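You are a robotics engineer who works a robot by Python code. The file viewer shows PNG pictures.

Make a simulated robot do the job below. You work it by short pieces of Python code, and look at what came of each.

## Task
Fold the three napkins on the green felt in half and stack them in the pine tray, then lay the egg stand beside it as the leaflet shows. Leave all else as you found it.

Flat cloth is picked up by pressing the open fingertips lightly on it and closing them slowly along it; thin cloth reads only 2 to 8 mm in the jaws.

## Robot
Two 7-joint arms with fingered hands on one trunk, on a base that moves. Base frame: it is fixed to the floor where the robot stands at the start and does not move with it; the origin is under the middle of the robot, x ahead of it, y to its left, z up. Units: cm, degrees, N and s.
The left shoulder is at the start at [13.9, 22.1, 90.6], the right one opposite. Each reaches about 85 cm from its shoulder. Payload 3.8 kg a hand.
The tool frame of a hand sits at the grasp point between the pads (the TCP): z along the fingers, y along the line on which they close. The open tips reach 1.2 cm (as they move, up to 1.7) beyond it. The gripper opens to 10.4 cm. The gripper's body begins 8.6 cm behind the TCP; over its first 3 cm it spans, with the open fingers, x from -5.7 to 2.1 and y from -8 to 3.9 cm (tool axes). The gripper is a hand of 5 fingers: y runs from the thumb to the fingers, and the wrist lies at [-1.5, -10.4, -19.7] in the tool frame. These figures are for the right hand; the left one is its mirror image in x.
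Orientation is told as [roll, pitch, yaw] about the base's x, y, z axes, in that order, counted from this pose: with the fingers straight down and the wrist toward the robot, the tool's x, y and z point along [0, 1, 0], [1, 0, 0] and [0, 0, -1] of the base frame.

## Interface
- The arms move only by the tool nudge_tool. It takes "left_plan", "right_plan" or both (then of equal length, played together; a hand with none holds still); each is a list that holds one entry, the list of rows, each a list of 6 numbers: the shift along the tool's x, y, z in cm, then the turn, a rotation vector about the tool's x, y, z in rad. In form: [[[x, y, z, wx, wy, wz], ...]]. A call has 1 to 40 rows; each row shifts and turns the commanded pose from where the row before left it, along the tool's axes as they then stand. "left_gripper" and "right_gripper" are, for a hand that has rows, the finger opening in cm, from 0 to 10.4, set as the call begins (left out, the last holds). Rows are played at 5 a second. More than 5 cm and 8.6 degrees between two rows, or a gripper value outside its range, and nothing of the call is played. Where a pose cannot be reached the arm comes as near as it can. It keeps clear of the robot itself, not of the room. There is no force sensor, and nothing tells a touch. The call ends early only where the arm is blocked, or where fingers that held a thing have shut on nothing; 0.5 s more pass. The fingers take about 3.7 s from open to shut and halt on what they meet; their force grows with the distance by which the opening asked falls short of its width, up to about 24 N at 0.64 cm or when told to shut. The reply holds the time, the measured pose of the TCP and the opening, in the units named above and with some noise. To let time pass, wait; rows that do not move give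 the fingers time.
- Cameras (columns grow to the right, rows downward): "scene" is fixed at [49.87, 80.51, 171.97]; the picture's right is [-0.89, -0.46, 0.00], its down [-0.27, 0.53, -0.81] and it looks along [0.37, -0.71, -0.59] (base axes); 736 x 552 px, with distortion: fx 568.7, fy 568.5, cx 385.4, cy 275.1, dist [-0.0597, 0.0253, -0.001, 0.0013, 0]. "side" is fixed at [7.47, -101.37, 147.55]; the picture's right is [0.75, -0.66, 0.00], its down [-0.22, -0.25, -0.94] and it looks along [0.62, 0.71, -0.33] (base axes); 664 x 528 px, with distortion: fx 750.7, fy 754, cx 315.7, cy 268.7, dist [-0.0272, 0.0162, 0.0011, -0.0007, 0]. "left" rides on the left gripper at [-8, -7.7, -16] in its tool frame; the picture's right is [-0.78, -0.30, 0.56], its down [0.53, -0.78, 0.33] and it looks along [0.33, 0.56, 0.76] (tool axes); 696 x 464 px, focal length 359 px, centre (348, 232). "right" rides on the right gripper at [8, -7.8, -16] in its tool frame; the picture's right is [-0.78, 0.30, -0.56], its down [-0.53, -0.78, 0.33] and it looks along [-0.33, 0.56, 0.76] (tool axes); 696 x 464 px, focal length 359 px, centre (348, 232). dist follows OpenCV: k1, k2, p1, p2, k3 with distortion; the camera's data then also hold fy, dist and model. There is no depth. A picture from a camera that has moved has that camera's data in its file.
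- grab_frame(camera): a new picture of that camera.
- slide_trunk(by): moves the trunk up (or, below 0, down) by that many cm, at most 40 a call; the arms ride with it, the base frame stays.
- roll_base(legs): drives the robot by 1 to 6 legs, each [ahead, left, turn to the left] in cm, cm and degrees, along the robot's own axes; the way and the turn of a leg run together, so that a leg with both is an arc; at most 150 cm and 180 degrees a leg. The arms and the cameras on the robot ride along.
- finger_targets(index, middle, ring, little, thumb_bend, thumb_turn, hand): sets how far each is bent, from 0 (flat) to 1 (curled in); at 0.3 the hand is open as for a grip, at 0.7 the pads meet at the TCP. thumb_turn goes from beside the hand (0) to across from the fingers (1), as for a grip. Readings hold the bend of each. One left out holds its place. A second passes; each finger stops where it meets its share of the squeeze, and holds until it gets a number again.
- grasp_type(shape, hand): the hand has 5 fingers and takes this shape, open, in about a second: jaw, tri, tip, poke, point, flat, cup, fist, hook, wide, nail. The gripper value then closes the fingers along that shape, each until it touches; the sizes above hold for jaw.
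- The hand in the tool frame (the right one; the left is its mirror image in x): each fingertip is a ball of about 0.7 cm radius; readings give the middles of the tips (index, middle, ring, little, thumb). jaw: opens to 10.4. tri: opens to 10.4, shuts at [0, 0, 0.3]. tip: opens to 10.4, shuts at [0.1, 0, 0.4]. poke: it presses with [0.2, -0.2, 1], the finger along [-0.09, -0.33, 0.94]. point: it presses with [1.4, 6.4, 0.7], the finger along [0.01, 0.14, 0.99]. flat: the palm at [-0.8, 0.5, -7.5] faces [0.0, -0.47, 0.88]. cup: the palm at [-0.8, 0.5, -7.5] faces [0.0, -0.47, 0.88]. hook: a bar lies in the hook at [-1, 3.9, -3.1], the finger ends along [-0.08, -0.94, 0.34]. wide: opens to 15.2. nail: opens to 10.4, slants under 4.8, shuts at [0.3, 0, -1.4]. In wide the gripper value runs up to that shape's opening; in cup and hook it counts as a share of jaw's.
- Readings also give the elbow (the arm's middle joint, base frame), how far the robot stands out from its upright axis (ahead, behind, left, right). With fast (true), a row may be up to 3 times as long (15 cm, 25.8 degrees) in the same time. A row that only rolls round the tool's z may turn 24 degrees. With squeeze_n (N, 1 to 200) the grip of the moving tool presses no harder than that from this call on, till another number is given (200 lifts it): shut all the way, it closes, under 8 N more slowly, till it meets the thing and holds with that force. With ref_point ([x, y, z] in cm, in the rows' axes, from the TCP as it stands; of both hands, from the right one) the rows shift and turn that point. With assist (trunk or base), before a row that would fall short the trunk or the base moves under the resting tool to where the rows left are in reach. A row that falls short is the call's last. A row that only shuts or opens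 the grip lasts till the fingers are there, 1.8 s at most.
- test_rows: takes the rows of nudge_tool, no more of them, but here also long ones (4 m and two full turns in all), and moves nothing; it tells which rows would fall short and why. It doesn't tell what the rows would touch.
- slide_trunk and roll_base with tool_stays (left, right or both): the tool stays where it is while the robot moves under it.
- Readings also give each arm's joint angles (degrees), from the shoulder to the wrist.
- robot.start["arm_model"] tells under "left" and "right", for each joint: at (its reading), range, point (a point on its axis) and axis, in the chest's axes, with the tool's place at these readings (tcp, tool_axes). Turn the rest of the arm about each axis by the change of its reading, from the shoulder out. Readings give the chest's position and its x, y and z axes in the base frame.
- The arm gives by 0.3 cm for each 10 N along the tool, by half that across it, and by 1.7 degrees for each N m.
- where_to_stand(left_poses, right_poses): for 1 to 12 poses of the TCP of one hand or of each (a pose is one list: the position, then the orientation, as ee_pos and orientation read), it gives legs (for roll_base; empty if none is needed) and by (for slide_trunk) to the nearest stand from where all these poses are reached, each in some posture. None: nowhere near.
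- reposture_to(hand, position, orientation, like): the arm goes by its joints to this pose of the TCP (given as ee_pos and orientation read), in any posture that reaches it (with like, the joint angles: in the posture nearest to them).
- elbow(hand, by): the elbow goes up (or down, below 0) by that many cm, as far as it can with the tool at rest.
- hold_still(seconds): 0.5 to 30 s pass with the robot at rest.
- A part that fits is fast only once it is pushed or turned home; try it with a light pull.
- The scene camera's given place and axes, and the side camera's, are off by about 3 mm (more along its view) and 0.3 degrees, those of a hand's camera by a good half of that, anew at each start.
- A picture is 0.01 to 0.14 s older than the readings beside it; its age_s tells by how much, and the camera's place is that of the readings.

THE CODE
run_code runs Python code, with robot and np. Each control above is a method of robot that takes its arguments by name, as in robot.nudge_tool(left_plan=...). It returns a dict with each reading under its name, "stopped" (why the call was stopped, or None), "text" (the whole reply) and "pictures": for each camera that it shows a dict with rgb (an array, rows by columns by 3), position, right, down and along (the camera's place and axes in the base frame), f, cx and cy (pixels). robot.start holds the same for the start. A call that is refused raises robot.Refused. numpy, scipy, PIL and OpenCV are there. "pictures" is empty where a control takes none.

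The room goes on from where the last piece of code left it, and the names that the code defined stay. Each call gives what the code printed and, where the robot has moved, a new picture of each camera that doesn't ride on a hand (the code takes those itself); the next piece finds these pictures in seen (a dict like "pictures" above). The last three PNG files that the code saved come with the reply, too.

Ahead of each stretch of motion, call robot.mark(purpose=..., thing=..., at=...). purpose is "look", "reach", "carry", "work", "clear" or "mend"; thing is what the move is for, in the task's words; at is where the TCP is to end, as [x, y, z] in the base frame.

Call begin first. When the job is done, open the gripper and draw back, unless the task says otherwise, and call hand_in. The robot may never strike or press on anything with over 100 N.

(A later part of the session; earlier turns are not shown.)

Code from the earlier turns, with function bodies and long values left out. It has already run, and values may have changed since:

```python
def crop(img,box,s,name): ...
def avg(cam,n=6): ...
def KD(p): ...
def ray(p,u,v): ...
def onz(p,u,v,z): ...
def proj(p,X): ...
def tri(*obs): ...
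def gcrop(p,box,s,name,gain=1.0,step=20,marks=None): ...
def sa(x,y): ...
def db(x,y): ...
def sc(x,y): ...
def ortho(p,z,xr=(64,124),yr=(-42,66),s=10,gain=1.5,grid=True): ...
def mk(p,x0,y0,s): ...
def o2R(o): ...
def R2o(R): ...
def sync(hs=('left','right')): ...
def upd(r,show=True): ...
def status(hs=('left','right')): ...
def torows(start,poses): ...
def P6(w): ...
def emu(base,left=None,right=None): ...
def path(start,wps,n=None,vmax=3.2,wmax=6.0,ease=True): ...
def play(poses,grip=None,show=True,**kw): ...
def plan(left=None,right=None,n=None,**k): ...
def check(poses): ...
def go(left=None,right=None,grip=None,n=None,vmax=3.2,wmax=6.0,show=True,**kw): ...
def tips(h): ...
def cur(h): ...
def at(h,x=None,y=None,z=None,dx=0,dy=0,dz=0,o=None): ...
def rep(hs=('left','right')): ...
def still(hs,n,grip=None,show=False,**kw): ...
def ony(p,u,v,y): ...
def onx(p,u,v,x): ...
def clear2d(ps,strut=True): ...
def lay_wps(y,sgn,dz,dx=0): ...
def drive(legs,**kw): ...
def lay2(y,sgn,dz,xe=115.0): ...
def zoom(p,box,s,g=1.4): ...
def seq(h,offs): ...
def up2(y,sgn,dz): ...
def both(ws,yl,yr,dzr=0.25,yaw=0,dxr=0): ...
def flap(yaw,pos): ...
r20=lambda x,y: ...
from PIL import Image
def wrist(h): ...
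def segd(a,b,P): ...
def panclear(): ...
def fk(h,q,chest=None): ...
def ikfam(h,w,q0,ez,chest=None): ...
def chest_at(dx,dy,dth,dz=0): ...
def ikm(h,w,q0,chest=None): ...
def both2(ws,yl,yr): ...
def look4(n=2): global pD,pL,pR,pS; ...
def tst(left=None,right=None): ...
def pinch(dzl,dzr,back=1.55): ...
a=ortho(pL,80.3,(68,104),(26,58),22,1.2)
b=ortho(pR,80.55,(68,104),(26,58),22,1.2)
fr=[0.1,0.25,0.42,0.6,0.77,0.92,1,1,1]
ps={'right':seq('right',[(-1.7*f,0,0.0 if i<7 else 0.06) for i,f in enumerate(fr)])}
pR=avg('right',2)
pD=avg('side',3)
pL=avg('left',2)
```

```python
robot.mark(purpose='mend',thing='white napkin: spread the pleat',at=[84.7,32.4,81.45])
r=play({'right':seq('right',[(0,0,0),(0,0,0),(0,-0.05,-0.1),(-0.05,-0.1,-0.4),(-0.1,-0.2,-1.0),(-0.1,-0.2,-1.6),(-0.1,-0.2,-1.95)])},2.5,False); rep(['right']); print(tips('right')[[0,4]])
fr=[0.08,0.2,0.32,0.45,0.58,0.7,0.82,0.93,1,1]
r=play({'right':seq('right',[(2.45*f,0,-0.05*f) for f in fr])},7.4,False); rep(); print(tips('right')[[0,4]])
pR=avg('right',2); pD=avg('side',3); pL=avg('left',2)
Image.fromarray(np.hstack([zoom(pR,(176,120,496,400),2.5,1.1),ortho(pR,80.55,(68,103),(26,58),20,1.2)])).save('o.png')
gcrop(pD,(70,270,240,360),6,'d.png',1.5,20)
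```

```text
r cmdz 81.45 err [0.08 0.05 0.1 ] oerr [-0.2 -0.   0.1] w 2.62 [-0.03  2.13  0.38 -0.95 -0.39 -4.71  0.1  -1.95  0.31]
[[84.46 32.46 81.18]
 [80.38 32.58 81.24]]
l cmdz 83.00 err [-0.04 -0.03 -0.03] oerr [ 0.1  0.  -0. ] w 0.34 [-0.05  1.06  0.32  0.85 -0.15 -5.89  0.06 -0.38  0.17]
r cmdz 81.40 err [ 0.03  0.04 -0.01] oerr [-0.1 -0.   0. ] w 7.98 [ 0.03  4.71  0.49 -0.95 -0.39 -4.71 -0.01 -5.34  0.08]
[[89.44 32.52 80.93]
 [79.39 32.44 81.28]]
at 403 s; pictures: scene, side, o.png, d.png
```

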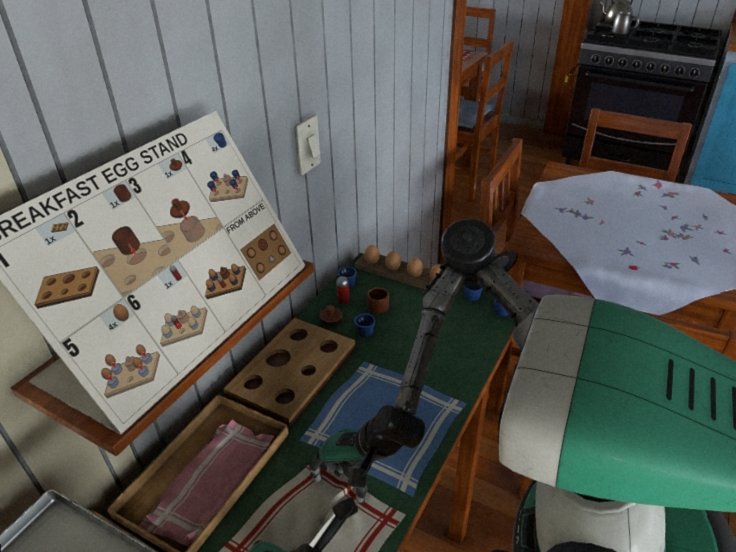

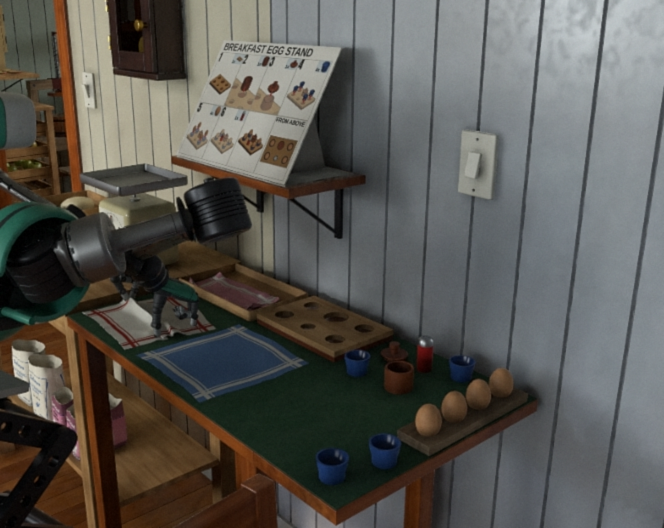

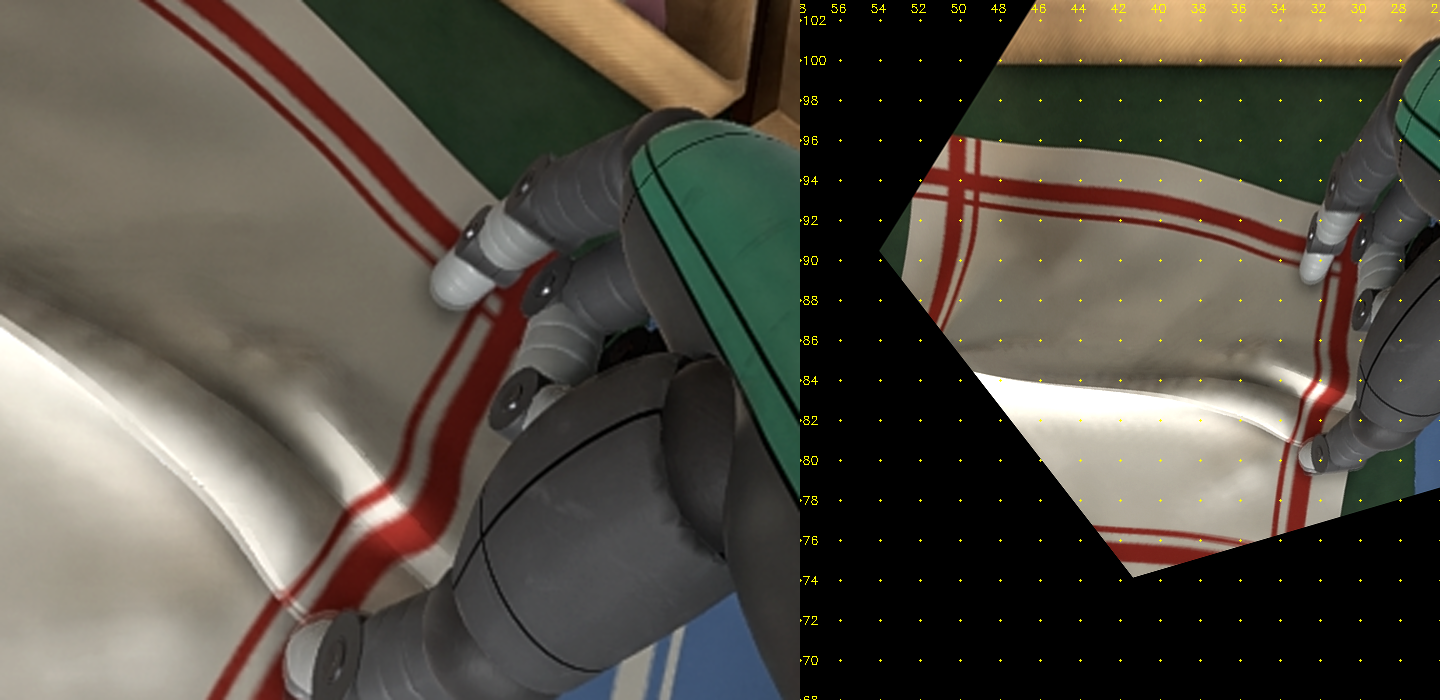

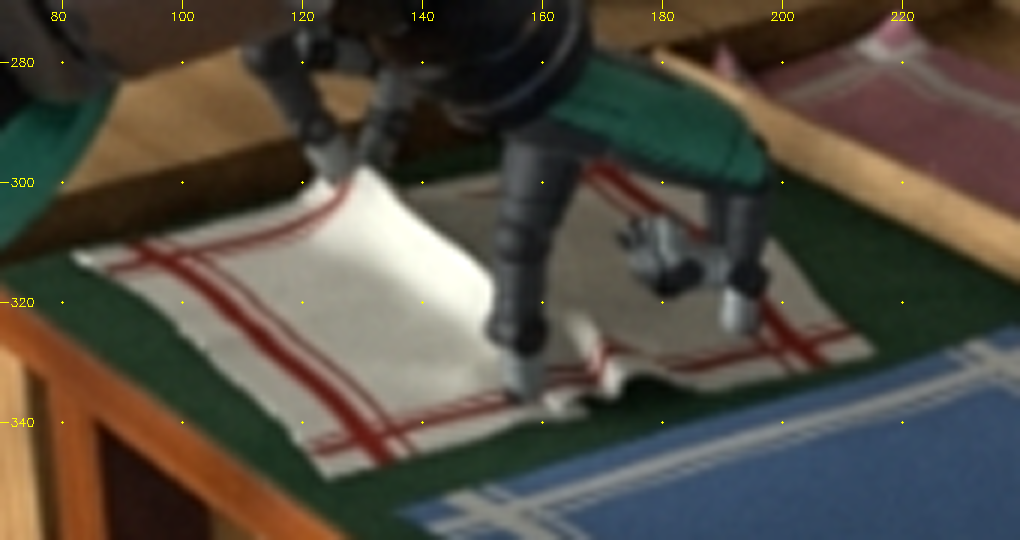

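```python
r=play({'right':seq('right',[(0,0,-0.2),(0,0,-0.3)])},None,False); rep(['right'])
fr=[0.12,0.3,0.5,0.7,0.88,1,1]
r=play({'right':seq('right',[(1.0*f,0,-0.12*f) for f in fr])},10.4,False); rep(); print(tips('right')[[0,4]])
pR=avg('right',2); pD=avg('side',3); pL=avg('left',2)
Image.fromarray(np.hstack([zoom(pR,(176,120,496,440),2.1875,1.1),ortho(pR,80.55,(68,103),(26,58),20,1.2)])).save('o.png')
gcrop(pD,(70,270,240,360),6,'d.png',1.5,20)
```

```text
r cmdz 81.10 err [0.03 0.05 0.3 ] oerr [-0.   0.1  0. ] w 7.18 [-0.02  4.47  0.35 -0.95 -0.39 -4.71 -0.04 -4.45  0.25]
l cmdz 83.00 err [-0.07 -0.01 -0.01] oerr [ 0.1 -0.1 -0. ] w 0.34 [-0.05  1.06  0.32  0.85 -0.15 -5.89  0.06 -0.38  0.17]
r cmdz 80.98 err [-0.05  0.05  0.24] oerr [-0.  -0.1  0. ] w 9.99 [ 0.04  5.76  0.32 -0.95 -0.39 -4.71  0.1  -6.1   0.06]
[[91.41 32.52 80.95]
 [79.55 32.56 81.13]]
at 406 s; pictures: scene, side, o.png, d.png
```

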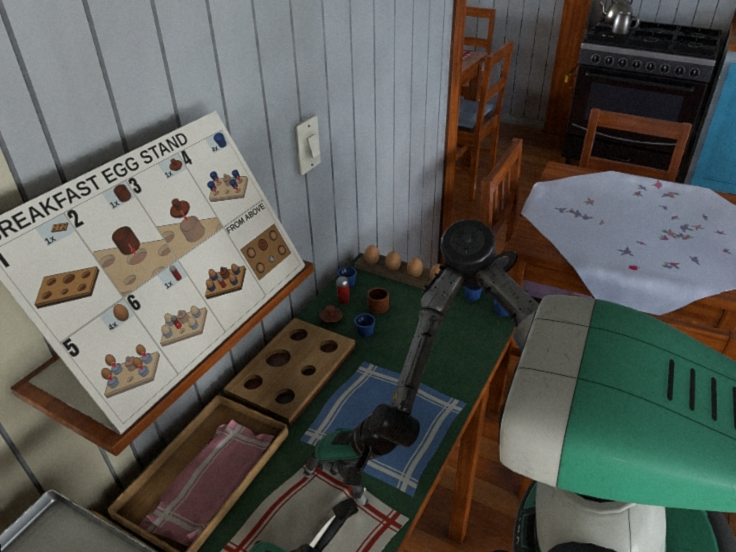

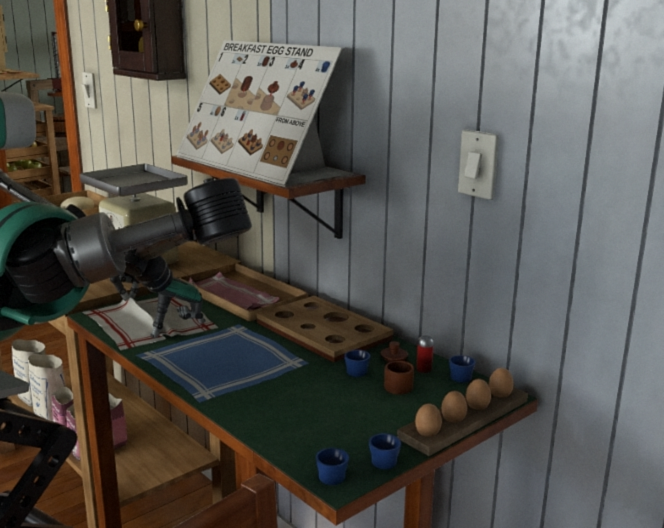

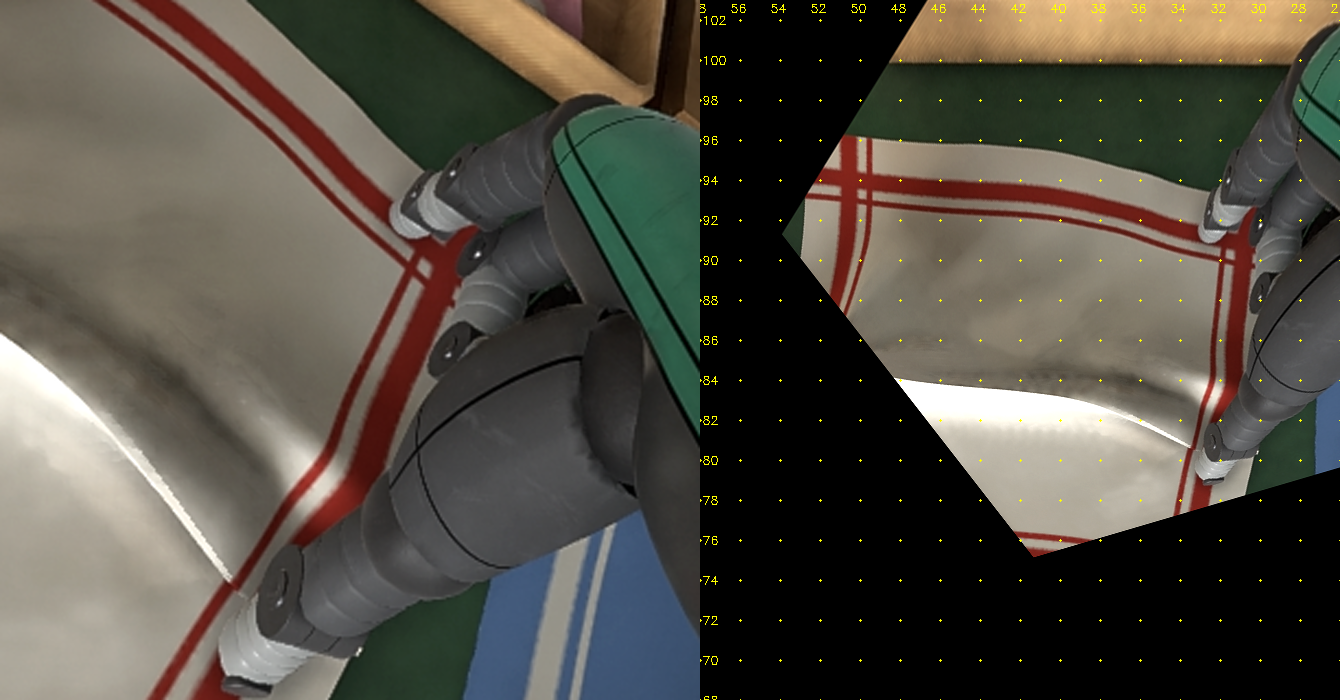

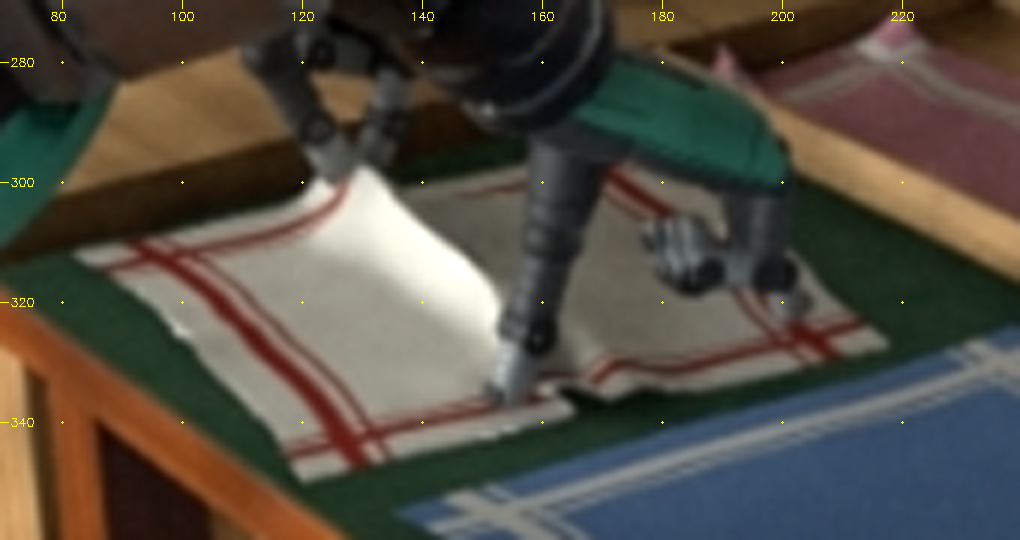

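```python
robot.mark(purpose='reach',thing='white napkin: ridge at the right edge',at=[81.1,32.5,81.4])
r=play({'right':seq('right',[(0,0,0.7),(-0.1,0,1.5)])},None,False)
ps=plan(None,[[83.3,32.5,83.2,6,-0.5,0],[81.1,32.5,83.0,6,-1,0]],15); assert check(ps)
r=play(ps,2.0,False); rep(); print(tips('right')[[0,4]])
pR=avg('right',2); pD=avg('side',3); pL=avg('left',2)
Image.fromarray(np.hstack([zoom(pR,(176,120,496,440),2.1875,1.1),ortho(pR,80.55,(68,103),(26,58),20,1.2)])).save('o.png')
gcrop(pD,(70,270,240,360),6,'d.png',1.5,20)
```

```text
l cmdz 83.00 err [-0.01 -0.02 -0.04] oerr [ 0.1  0.  -0. ] w 0.34 [-0.05  1.06  0.32  0.85 -0.15 -5.89  0.06 -0.38  0.17]
r cmdz 83.00 err [0.05 0.03 0.  ] oerr [ 0.1  0.2 -0.1] w 2.13 [ 0.12  1.58  0.38 -0.95 -0.39 -4.71 -0.04 -1.83  0.27]
[[82.74 32.69 82.66]
 [79.32 32.52 82.7 ]]
at 412 s; pictures: scene, side, o.png, d.png
```

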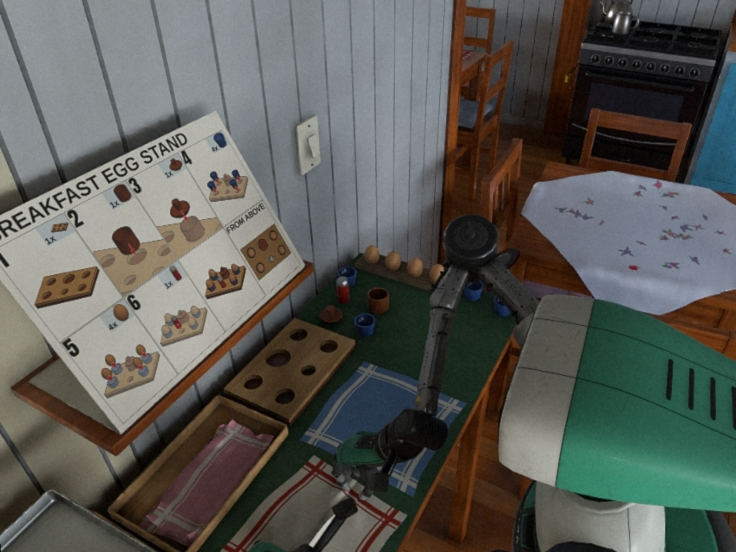

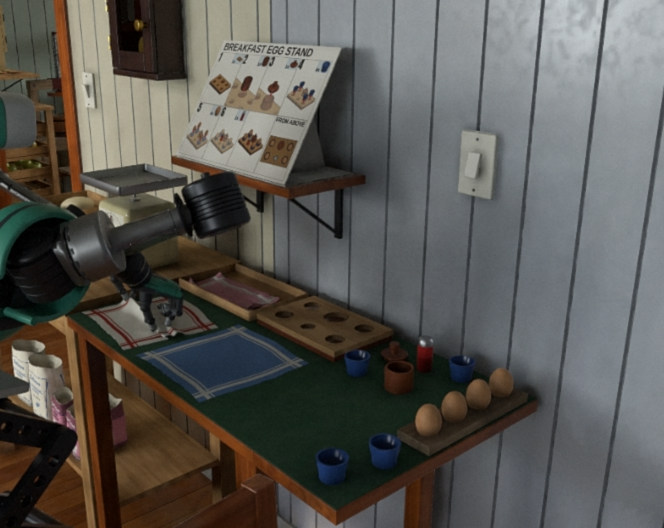

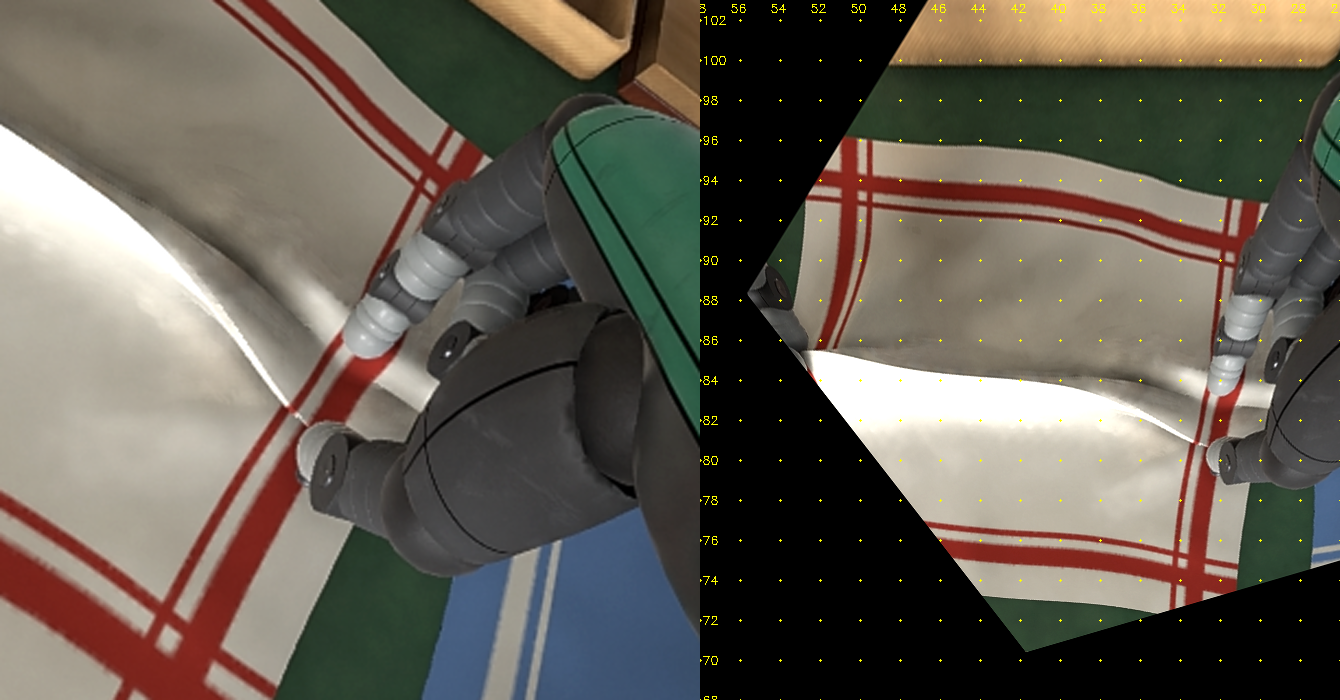

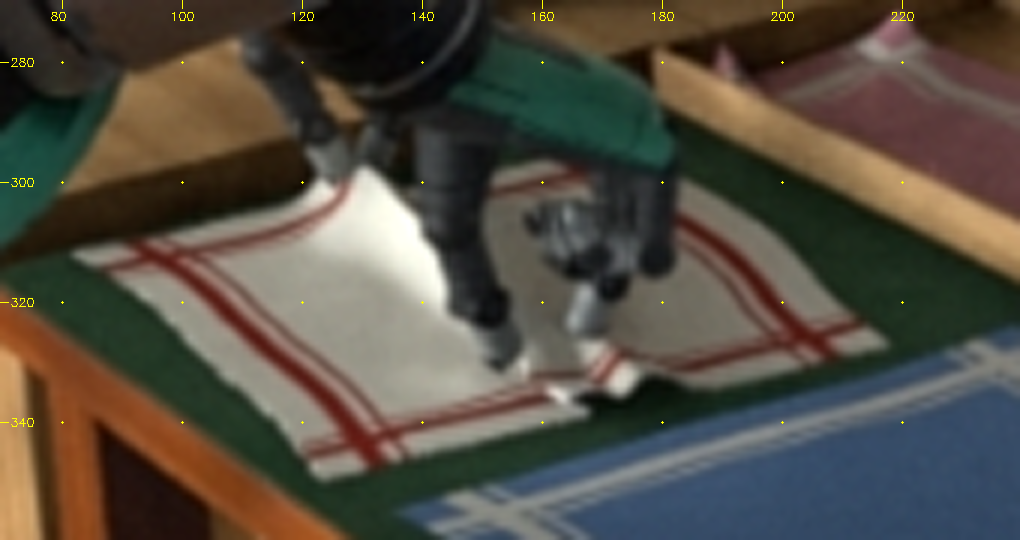

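```python
r=play({'right':seq('right',[(0,0,-0.6),(0,0,-1.3),(0,0,-1.62)])},None,False); rep(['right'])
fr=[0.15,0.4,0.7,0.95,1,1]
r=play({'right':seq('right',[(0.55*f,0,0.05*f) for f in fr])},0.0,False,squeeze_n=12); rep(); print(tips('right')[[0,4]])
pR=avg('right',1); a=zoom(pR,(176,120,496,440),2.1875,1.1)
r=go(right=[at('right',z=83.4,dx=0.6)],n=3,show=False); rep(['right']); print(tips('right')[[0,4]])
pR=avg('right',2); pD=avg('side',3)
Image.fromarray(np.hstack([a,zoom(pR,(176,120,496,440),2.1875,1.1)])).save('o.png')
gcrop(pD,(70,270,240,360),6,'d.png',1.5,20)
```

```text
r cmdz 81.38 err [0.01 0.04 0.16] oerr [-0.1 -0.  -0. ] w 2.17 [ 0.12  1.58  0.38 -0.95 -0.39 -4.71 -0.04 -1.83  0.27]
l cmdz 83.00 err [-0.05 -0.02 -0.02] oerr [ 0.1  0.  -0. ] w 0.34 [-0.05  1.06  0.32  0.85 -0.15 -5.89  0.06 -0.38  0.17]
r cmdz 81.43 err [-0.05  0.09  0.16] oerr [-0.2  0.1 -0. ] w 0.0 [ 0.28 -0.31  0.18 -0.92 -0.26 -5.91 -0.09 -1.11  0.29]
[[81.29 32.89 81.43]
 [80.49 32.53 81.27]]
r cmdz 83.40 err [0.05 0.07 0.02] oerr [-0.2 -0.  -0. ] w 0.0 [ 0.35  0.2   0.43 -0.9  -0.23 -5.79 -0.05 -0.91  0.34]
[[82.51 32.96 83.03]
 [81.4  32.55 83.06]]
at 419 s; pictures: scene, side, o.png, d.png
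```

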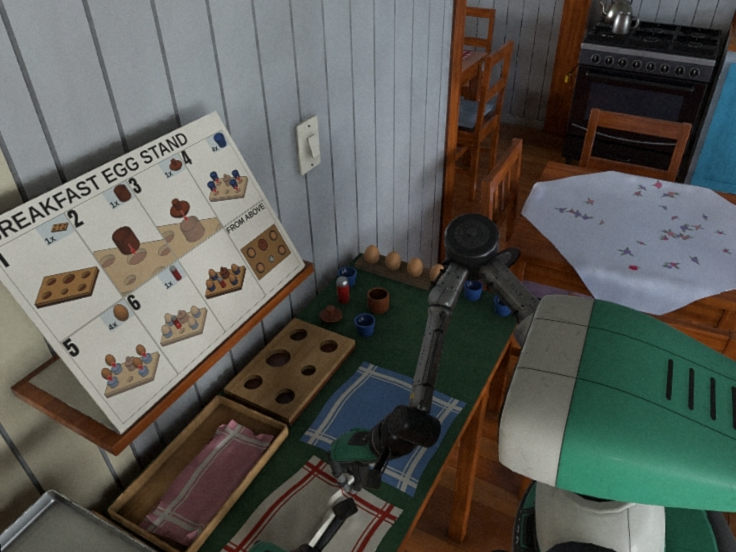

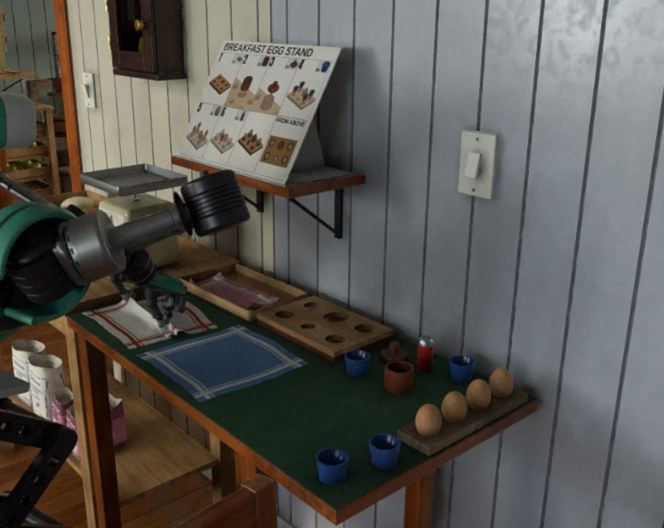

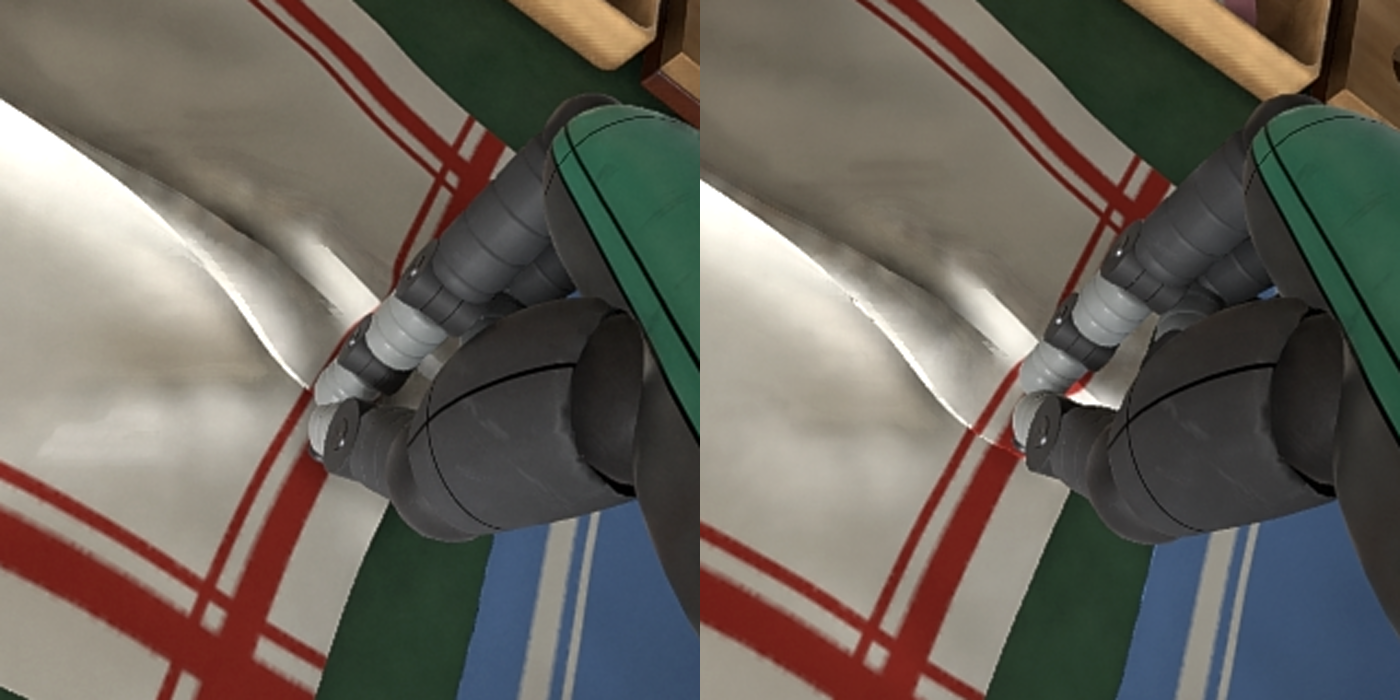

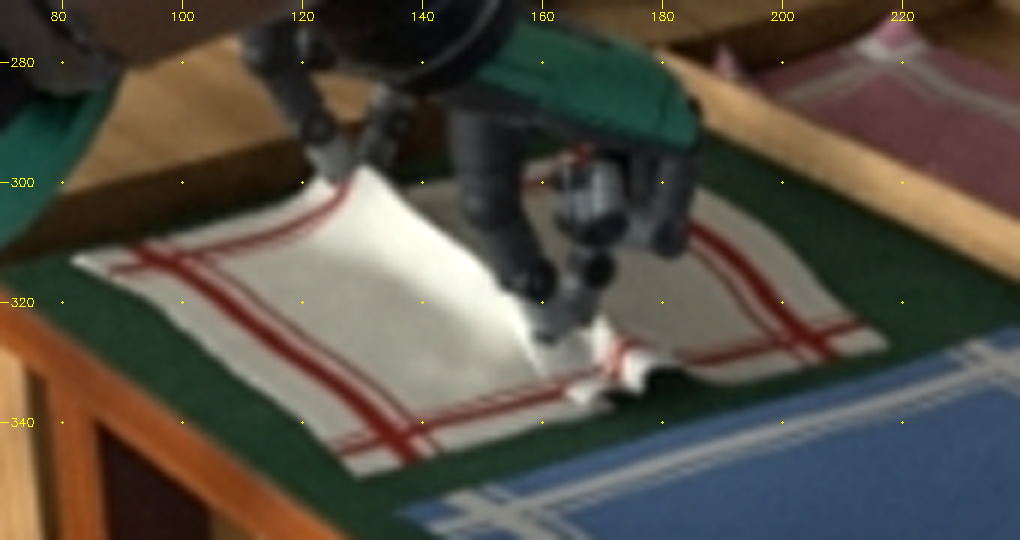

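```python
pL=avg('left',2); pS=avg('scene',4)
gcrop(pR,(60,120,380,400),3,'r.png',1.0,20)
gcrop(pS,(260,440,420,552),6,'s.png',1.3,20)
Image.fromarray(np.hstack([ortho(pL,80.3,(68,103),(26,58),20,1.1),ortho(pR,80.55,(68,103),(26,58),20,1.1)])).save('o.png')
```

```text
at 419 s; pictures: r.png, s.png, o.png
```

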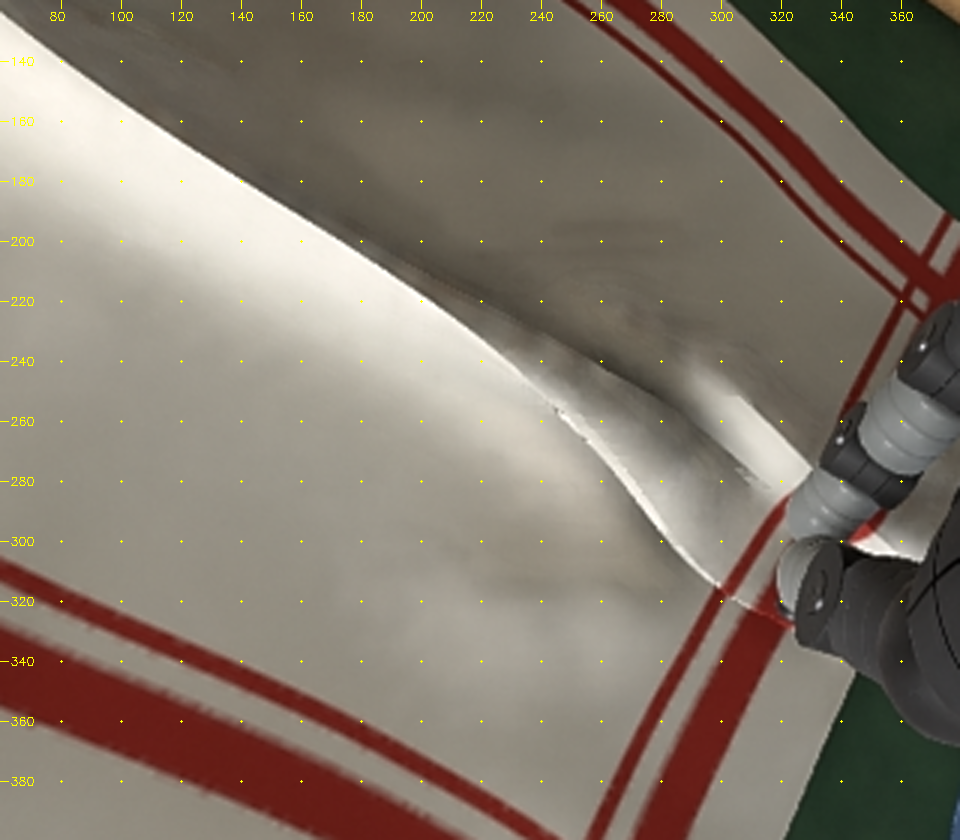

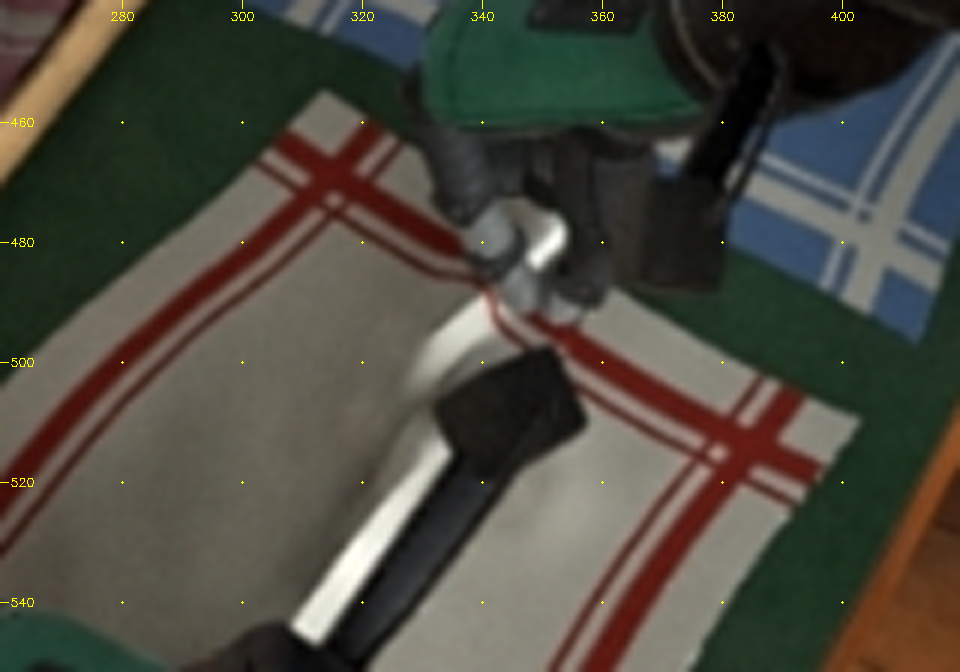

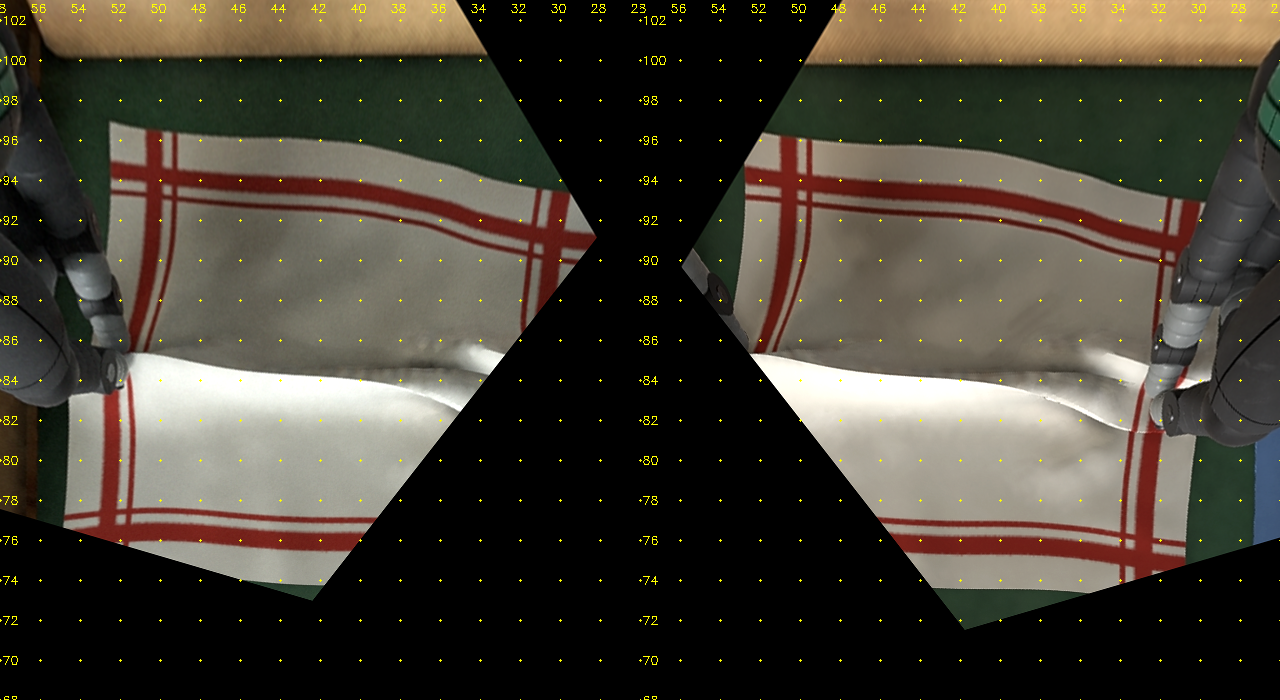

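```python
robot.mark(purpose='mend',thing='white napkin: pinch the standing ridge',at=[82.6,38.0,81.5])
ps=plan(None,[[82.4,34.5,84.0,11,-1,0],[82.6,37.6,83.8,19,-1,0],[82.6,38.0,82.9,20,-1,0],[82.6,38.0,81.5,20,-1,0]],None,vmax=1.1,wmax=3); assert check(ps); print(len(ps['right']))
r=play(ps,3.2,False); rep(); print(tips('right')[[0,4]])
pR=avg('right',1); pD=avg('side',3)
Image.fromarray(zoom(pR,(176,120,496,440),2.1875,1.1)).save('o.png')
gcrop(pD,(70,270,240,360),6,'d.png',1.5,20)
```

```text
11
l cmdz 83.00 err [-0.03 -0.01 -0.02] oerr [ 0.1  0.  -0. ] w 0.34 [-0.05  1.06  0.32  0.85 -0.15 -5.89  0.06 -0.38  0.17]
r cmdz 81.50 err [0.06 0.02 0.2 ] oerr [ 0.2 -0.2 -0.2] w 3.15 [-0.03  2.36  0.36 -0.9  -0.4  -4.77  0.13 -2.4   0.25]
[[85.03 38.11 81.4 ]
 [80.27 38.24 81.46]]
at 421 s; pictures: scene, side, o.png, d.png
```

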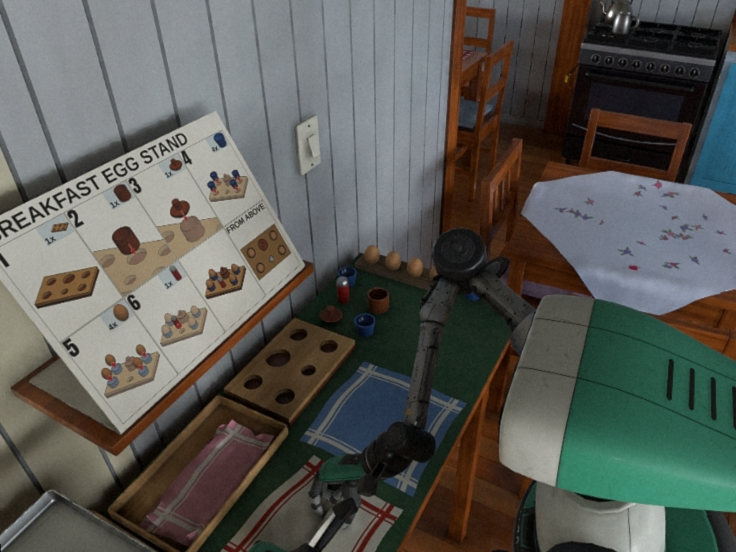

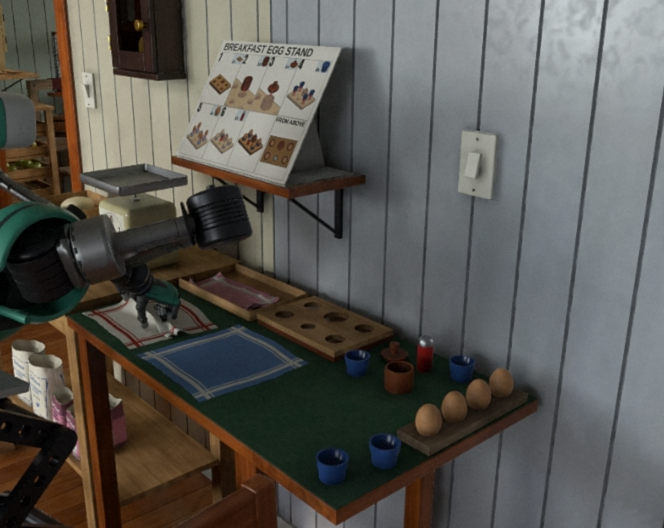

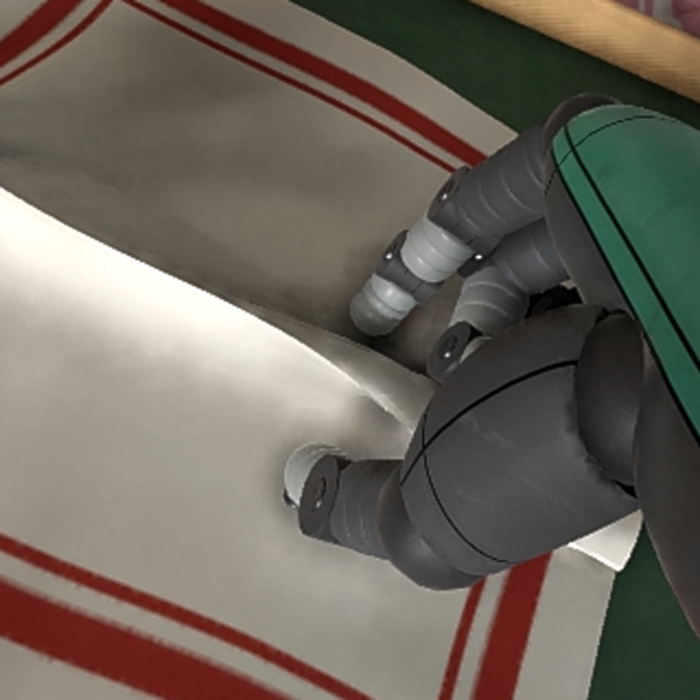

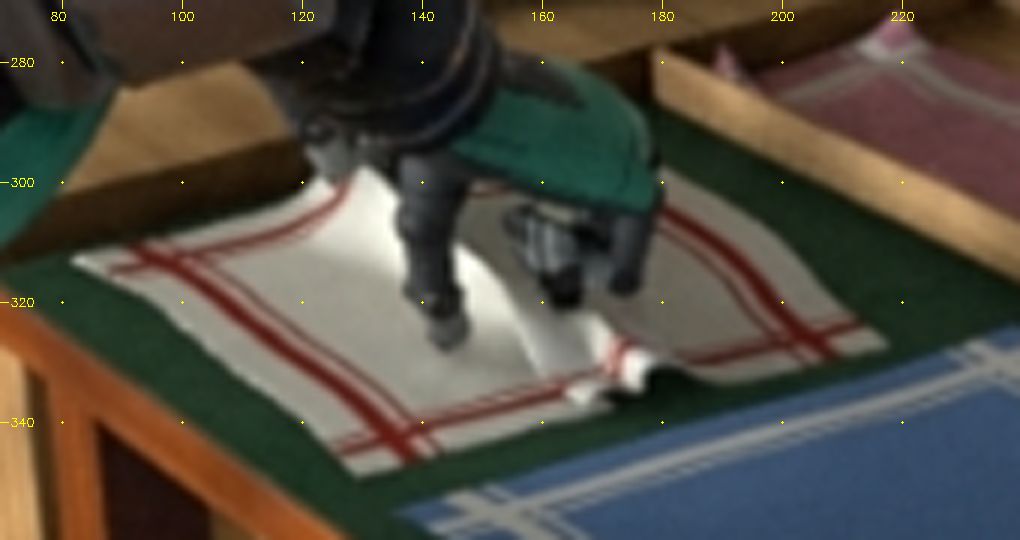

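```python
fr=[0.15,0.35,0.55,0.75,0.9,1,1,1]
r=play({'right':seq('right',[(0.6*f,0,0.18*min(1,2*f)) for f in fr])},0.0,False,squeeze_n=12); rep(['right']); print(tips('right')[[0,4]])
r=go(right=[at('right',z=85.6)],left=[at('left',z=85.2)],n=5,show=False); rep(); print(tips('right')[[0,4]])
pR=avg('right',2); pD=avg('side',3); pL=avg('left',2)
Image.fromarray(np.hstack([pL['rgb'],pR['rgb']])).save('lr.png')
gcrop(pD,(70,270,240,360),6,'d.png',1.5,20)
```

```text
r cmdz 81.68 err [0.04 0.06 0.07] oerr [ 0.1 -0.2 -0.2] w 0.0 [ 0.06  0.56  0.54 -0.87 -0.42 -5.05  0.06 -0.8   0.42]
[[83.81 38.3  81.28]
 [82.45 38.26 81.36]]
l cmdz 85.20 err [ 0.01 -0.05  0.04] oerr [ 0.1 -0.1 -0. ] w 0.34 [-0.05  1.06  0.32  0.85 -0.15 -5.89  0.06 -0.38  0.17]
r cmdz 85.60 err [0.07 0.09 0.01] oerr [ 0.1 -0.2 -0.2] w 0.0 [ 0.3   0.55  0.55 -0.87 -0.34 -5.97  0.04 -0.75  0.48]
[[83.83 38.56 85.21]
 [82.53 38.3  85.16]]
at 427 s; pictures: scene, side, lr.png, d.png
```

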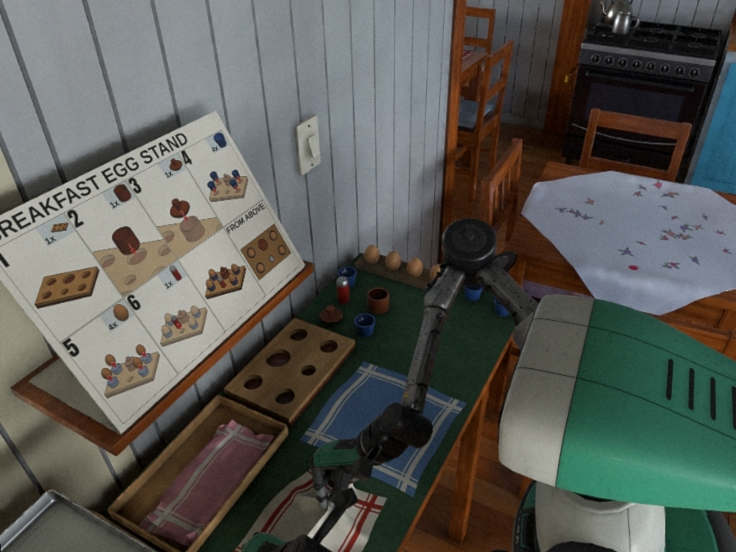

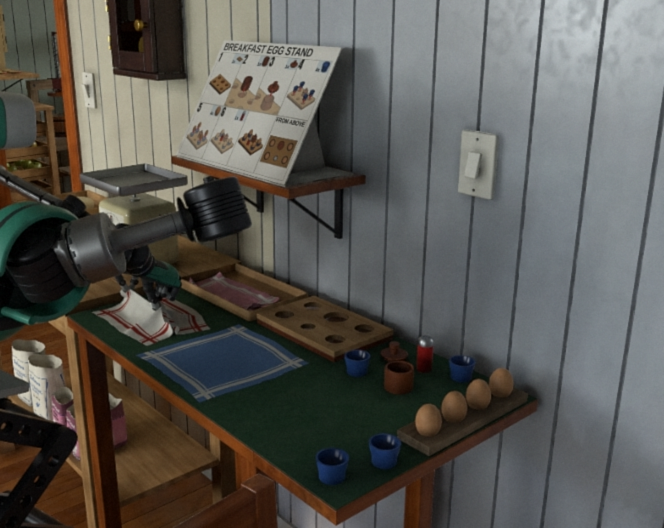

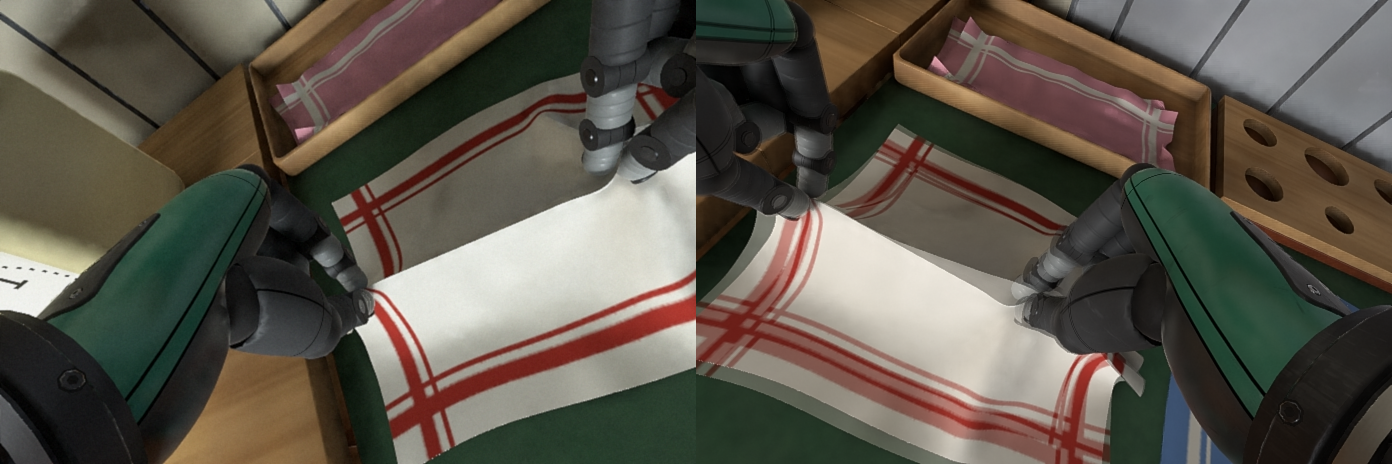

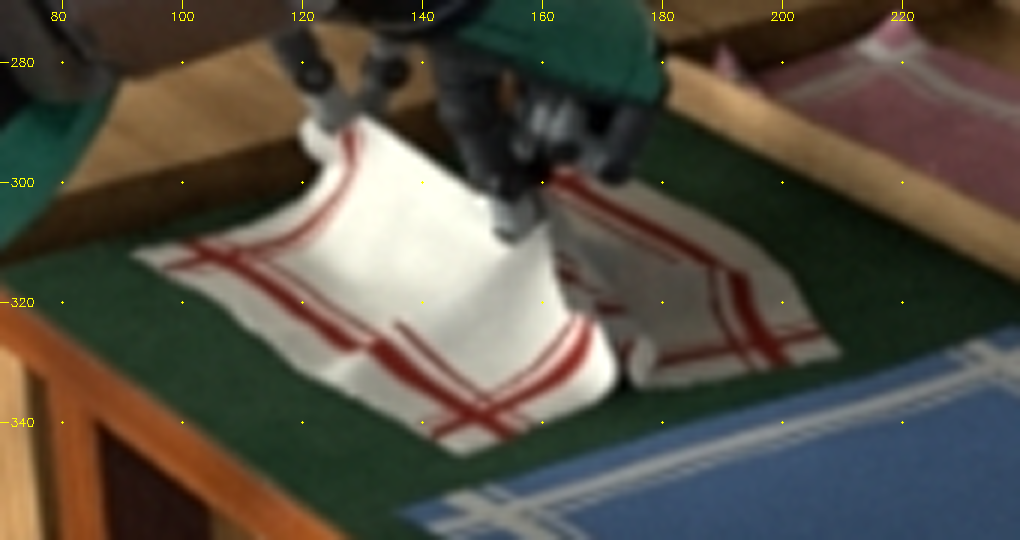

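```python
pR=avg('right',2); pD=avg('side',5); pL=avg('left',2); pS=avg('scene',4)
Image.fromarray(np.hstack([pL['rgb'],pR['rgb']])).save('lr.png')
gcrop(pD,(120,280,220,360),10,'d.png',1.3,10)
gcrop(pS,(260,440,420,552),6,'s.png',1.3,20); rep()
```

```text
l cmdz 85.20 err [ 0.01 -0.05  0.04] oerr [ 0.1 -0.1 -0. ] w 0.34 [-0.05  1.06  0.32  0.85 -0.15 -5.89  0.06 -0.38  0.17]
r cmdz 85.60 err [0.07 0.09 0.01] oerr [ 0.1 -0.2 -0.2] w 0.0 [ 0.3   0.55  0.55 -0.87 -0.34 -5.97  0.04 -0.75  0.48]
at 427 s; pictures: lr.png, d.png, s.png
```

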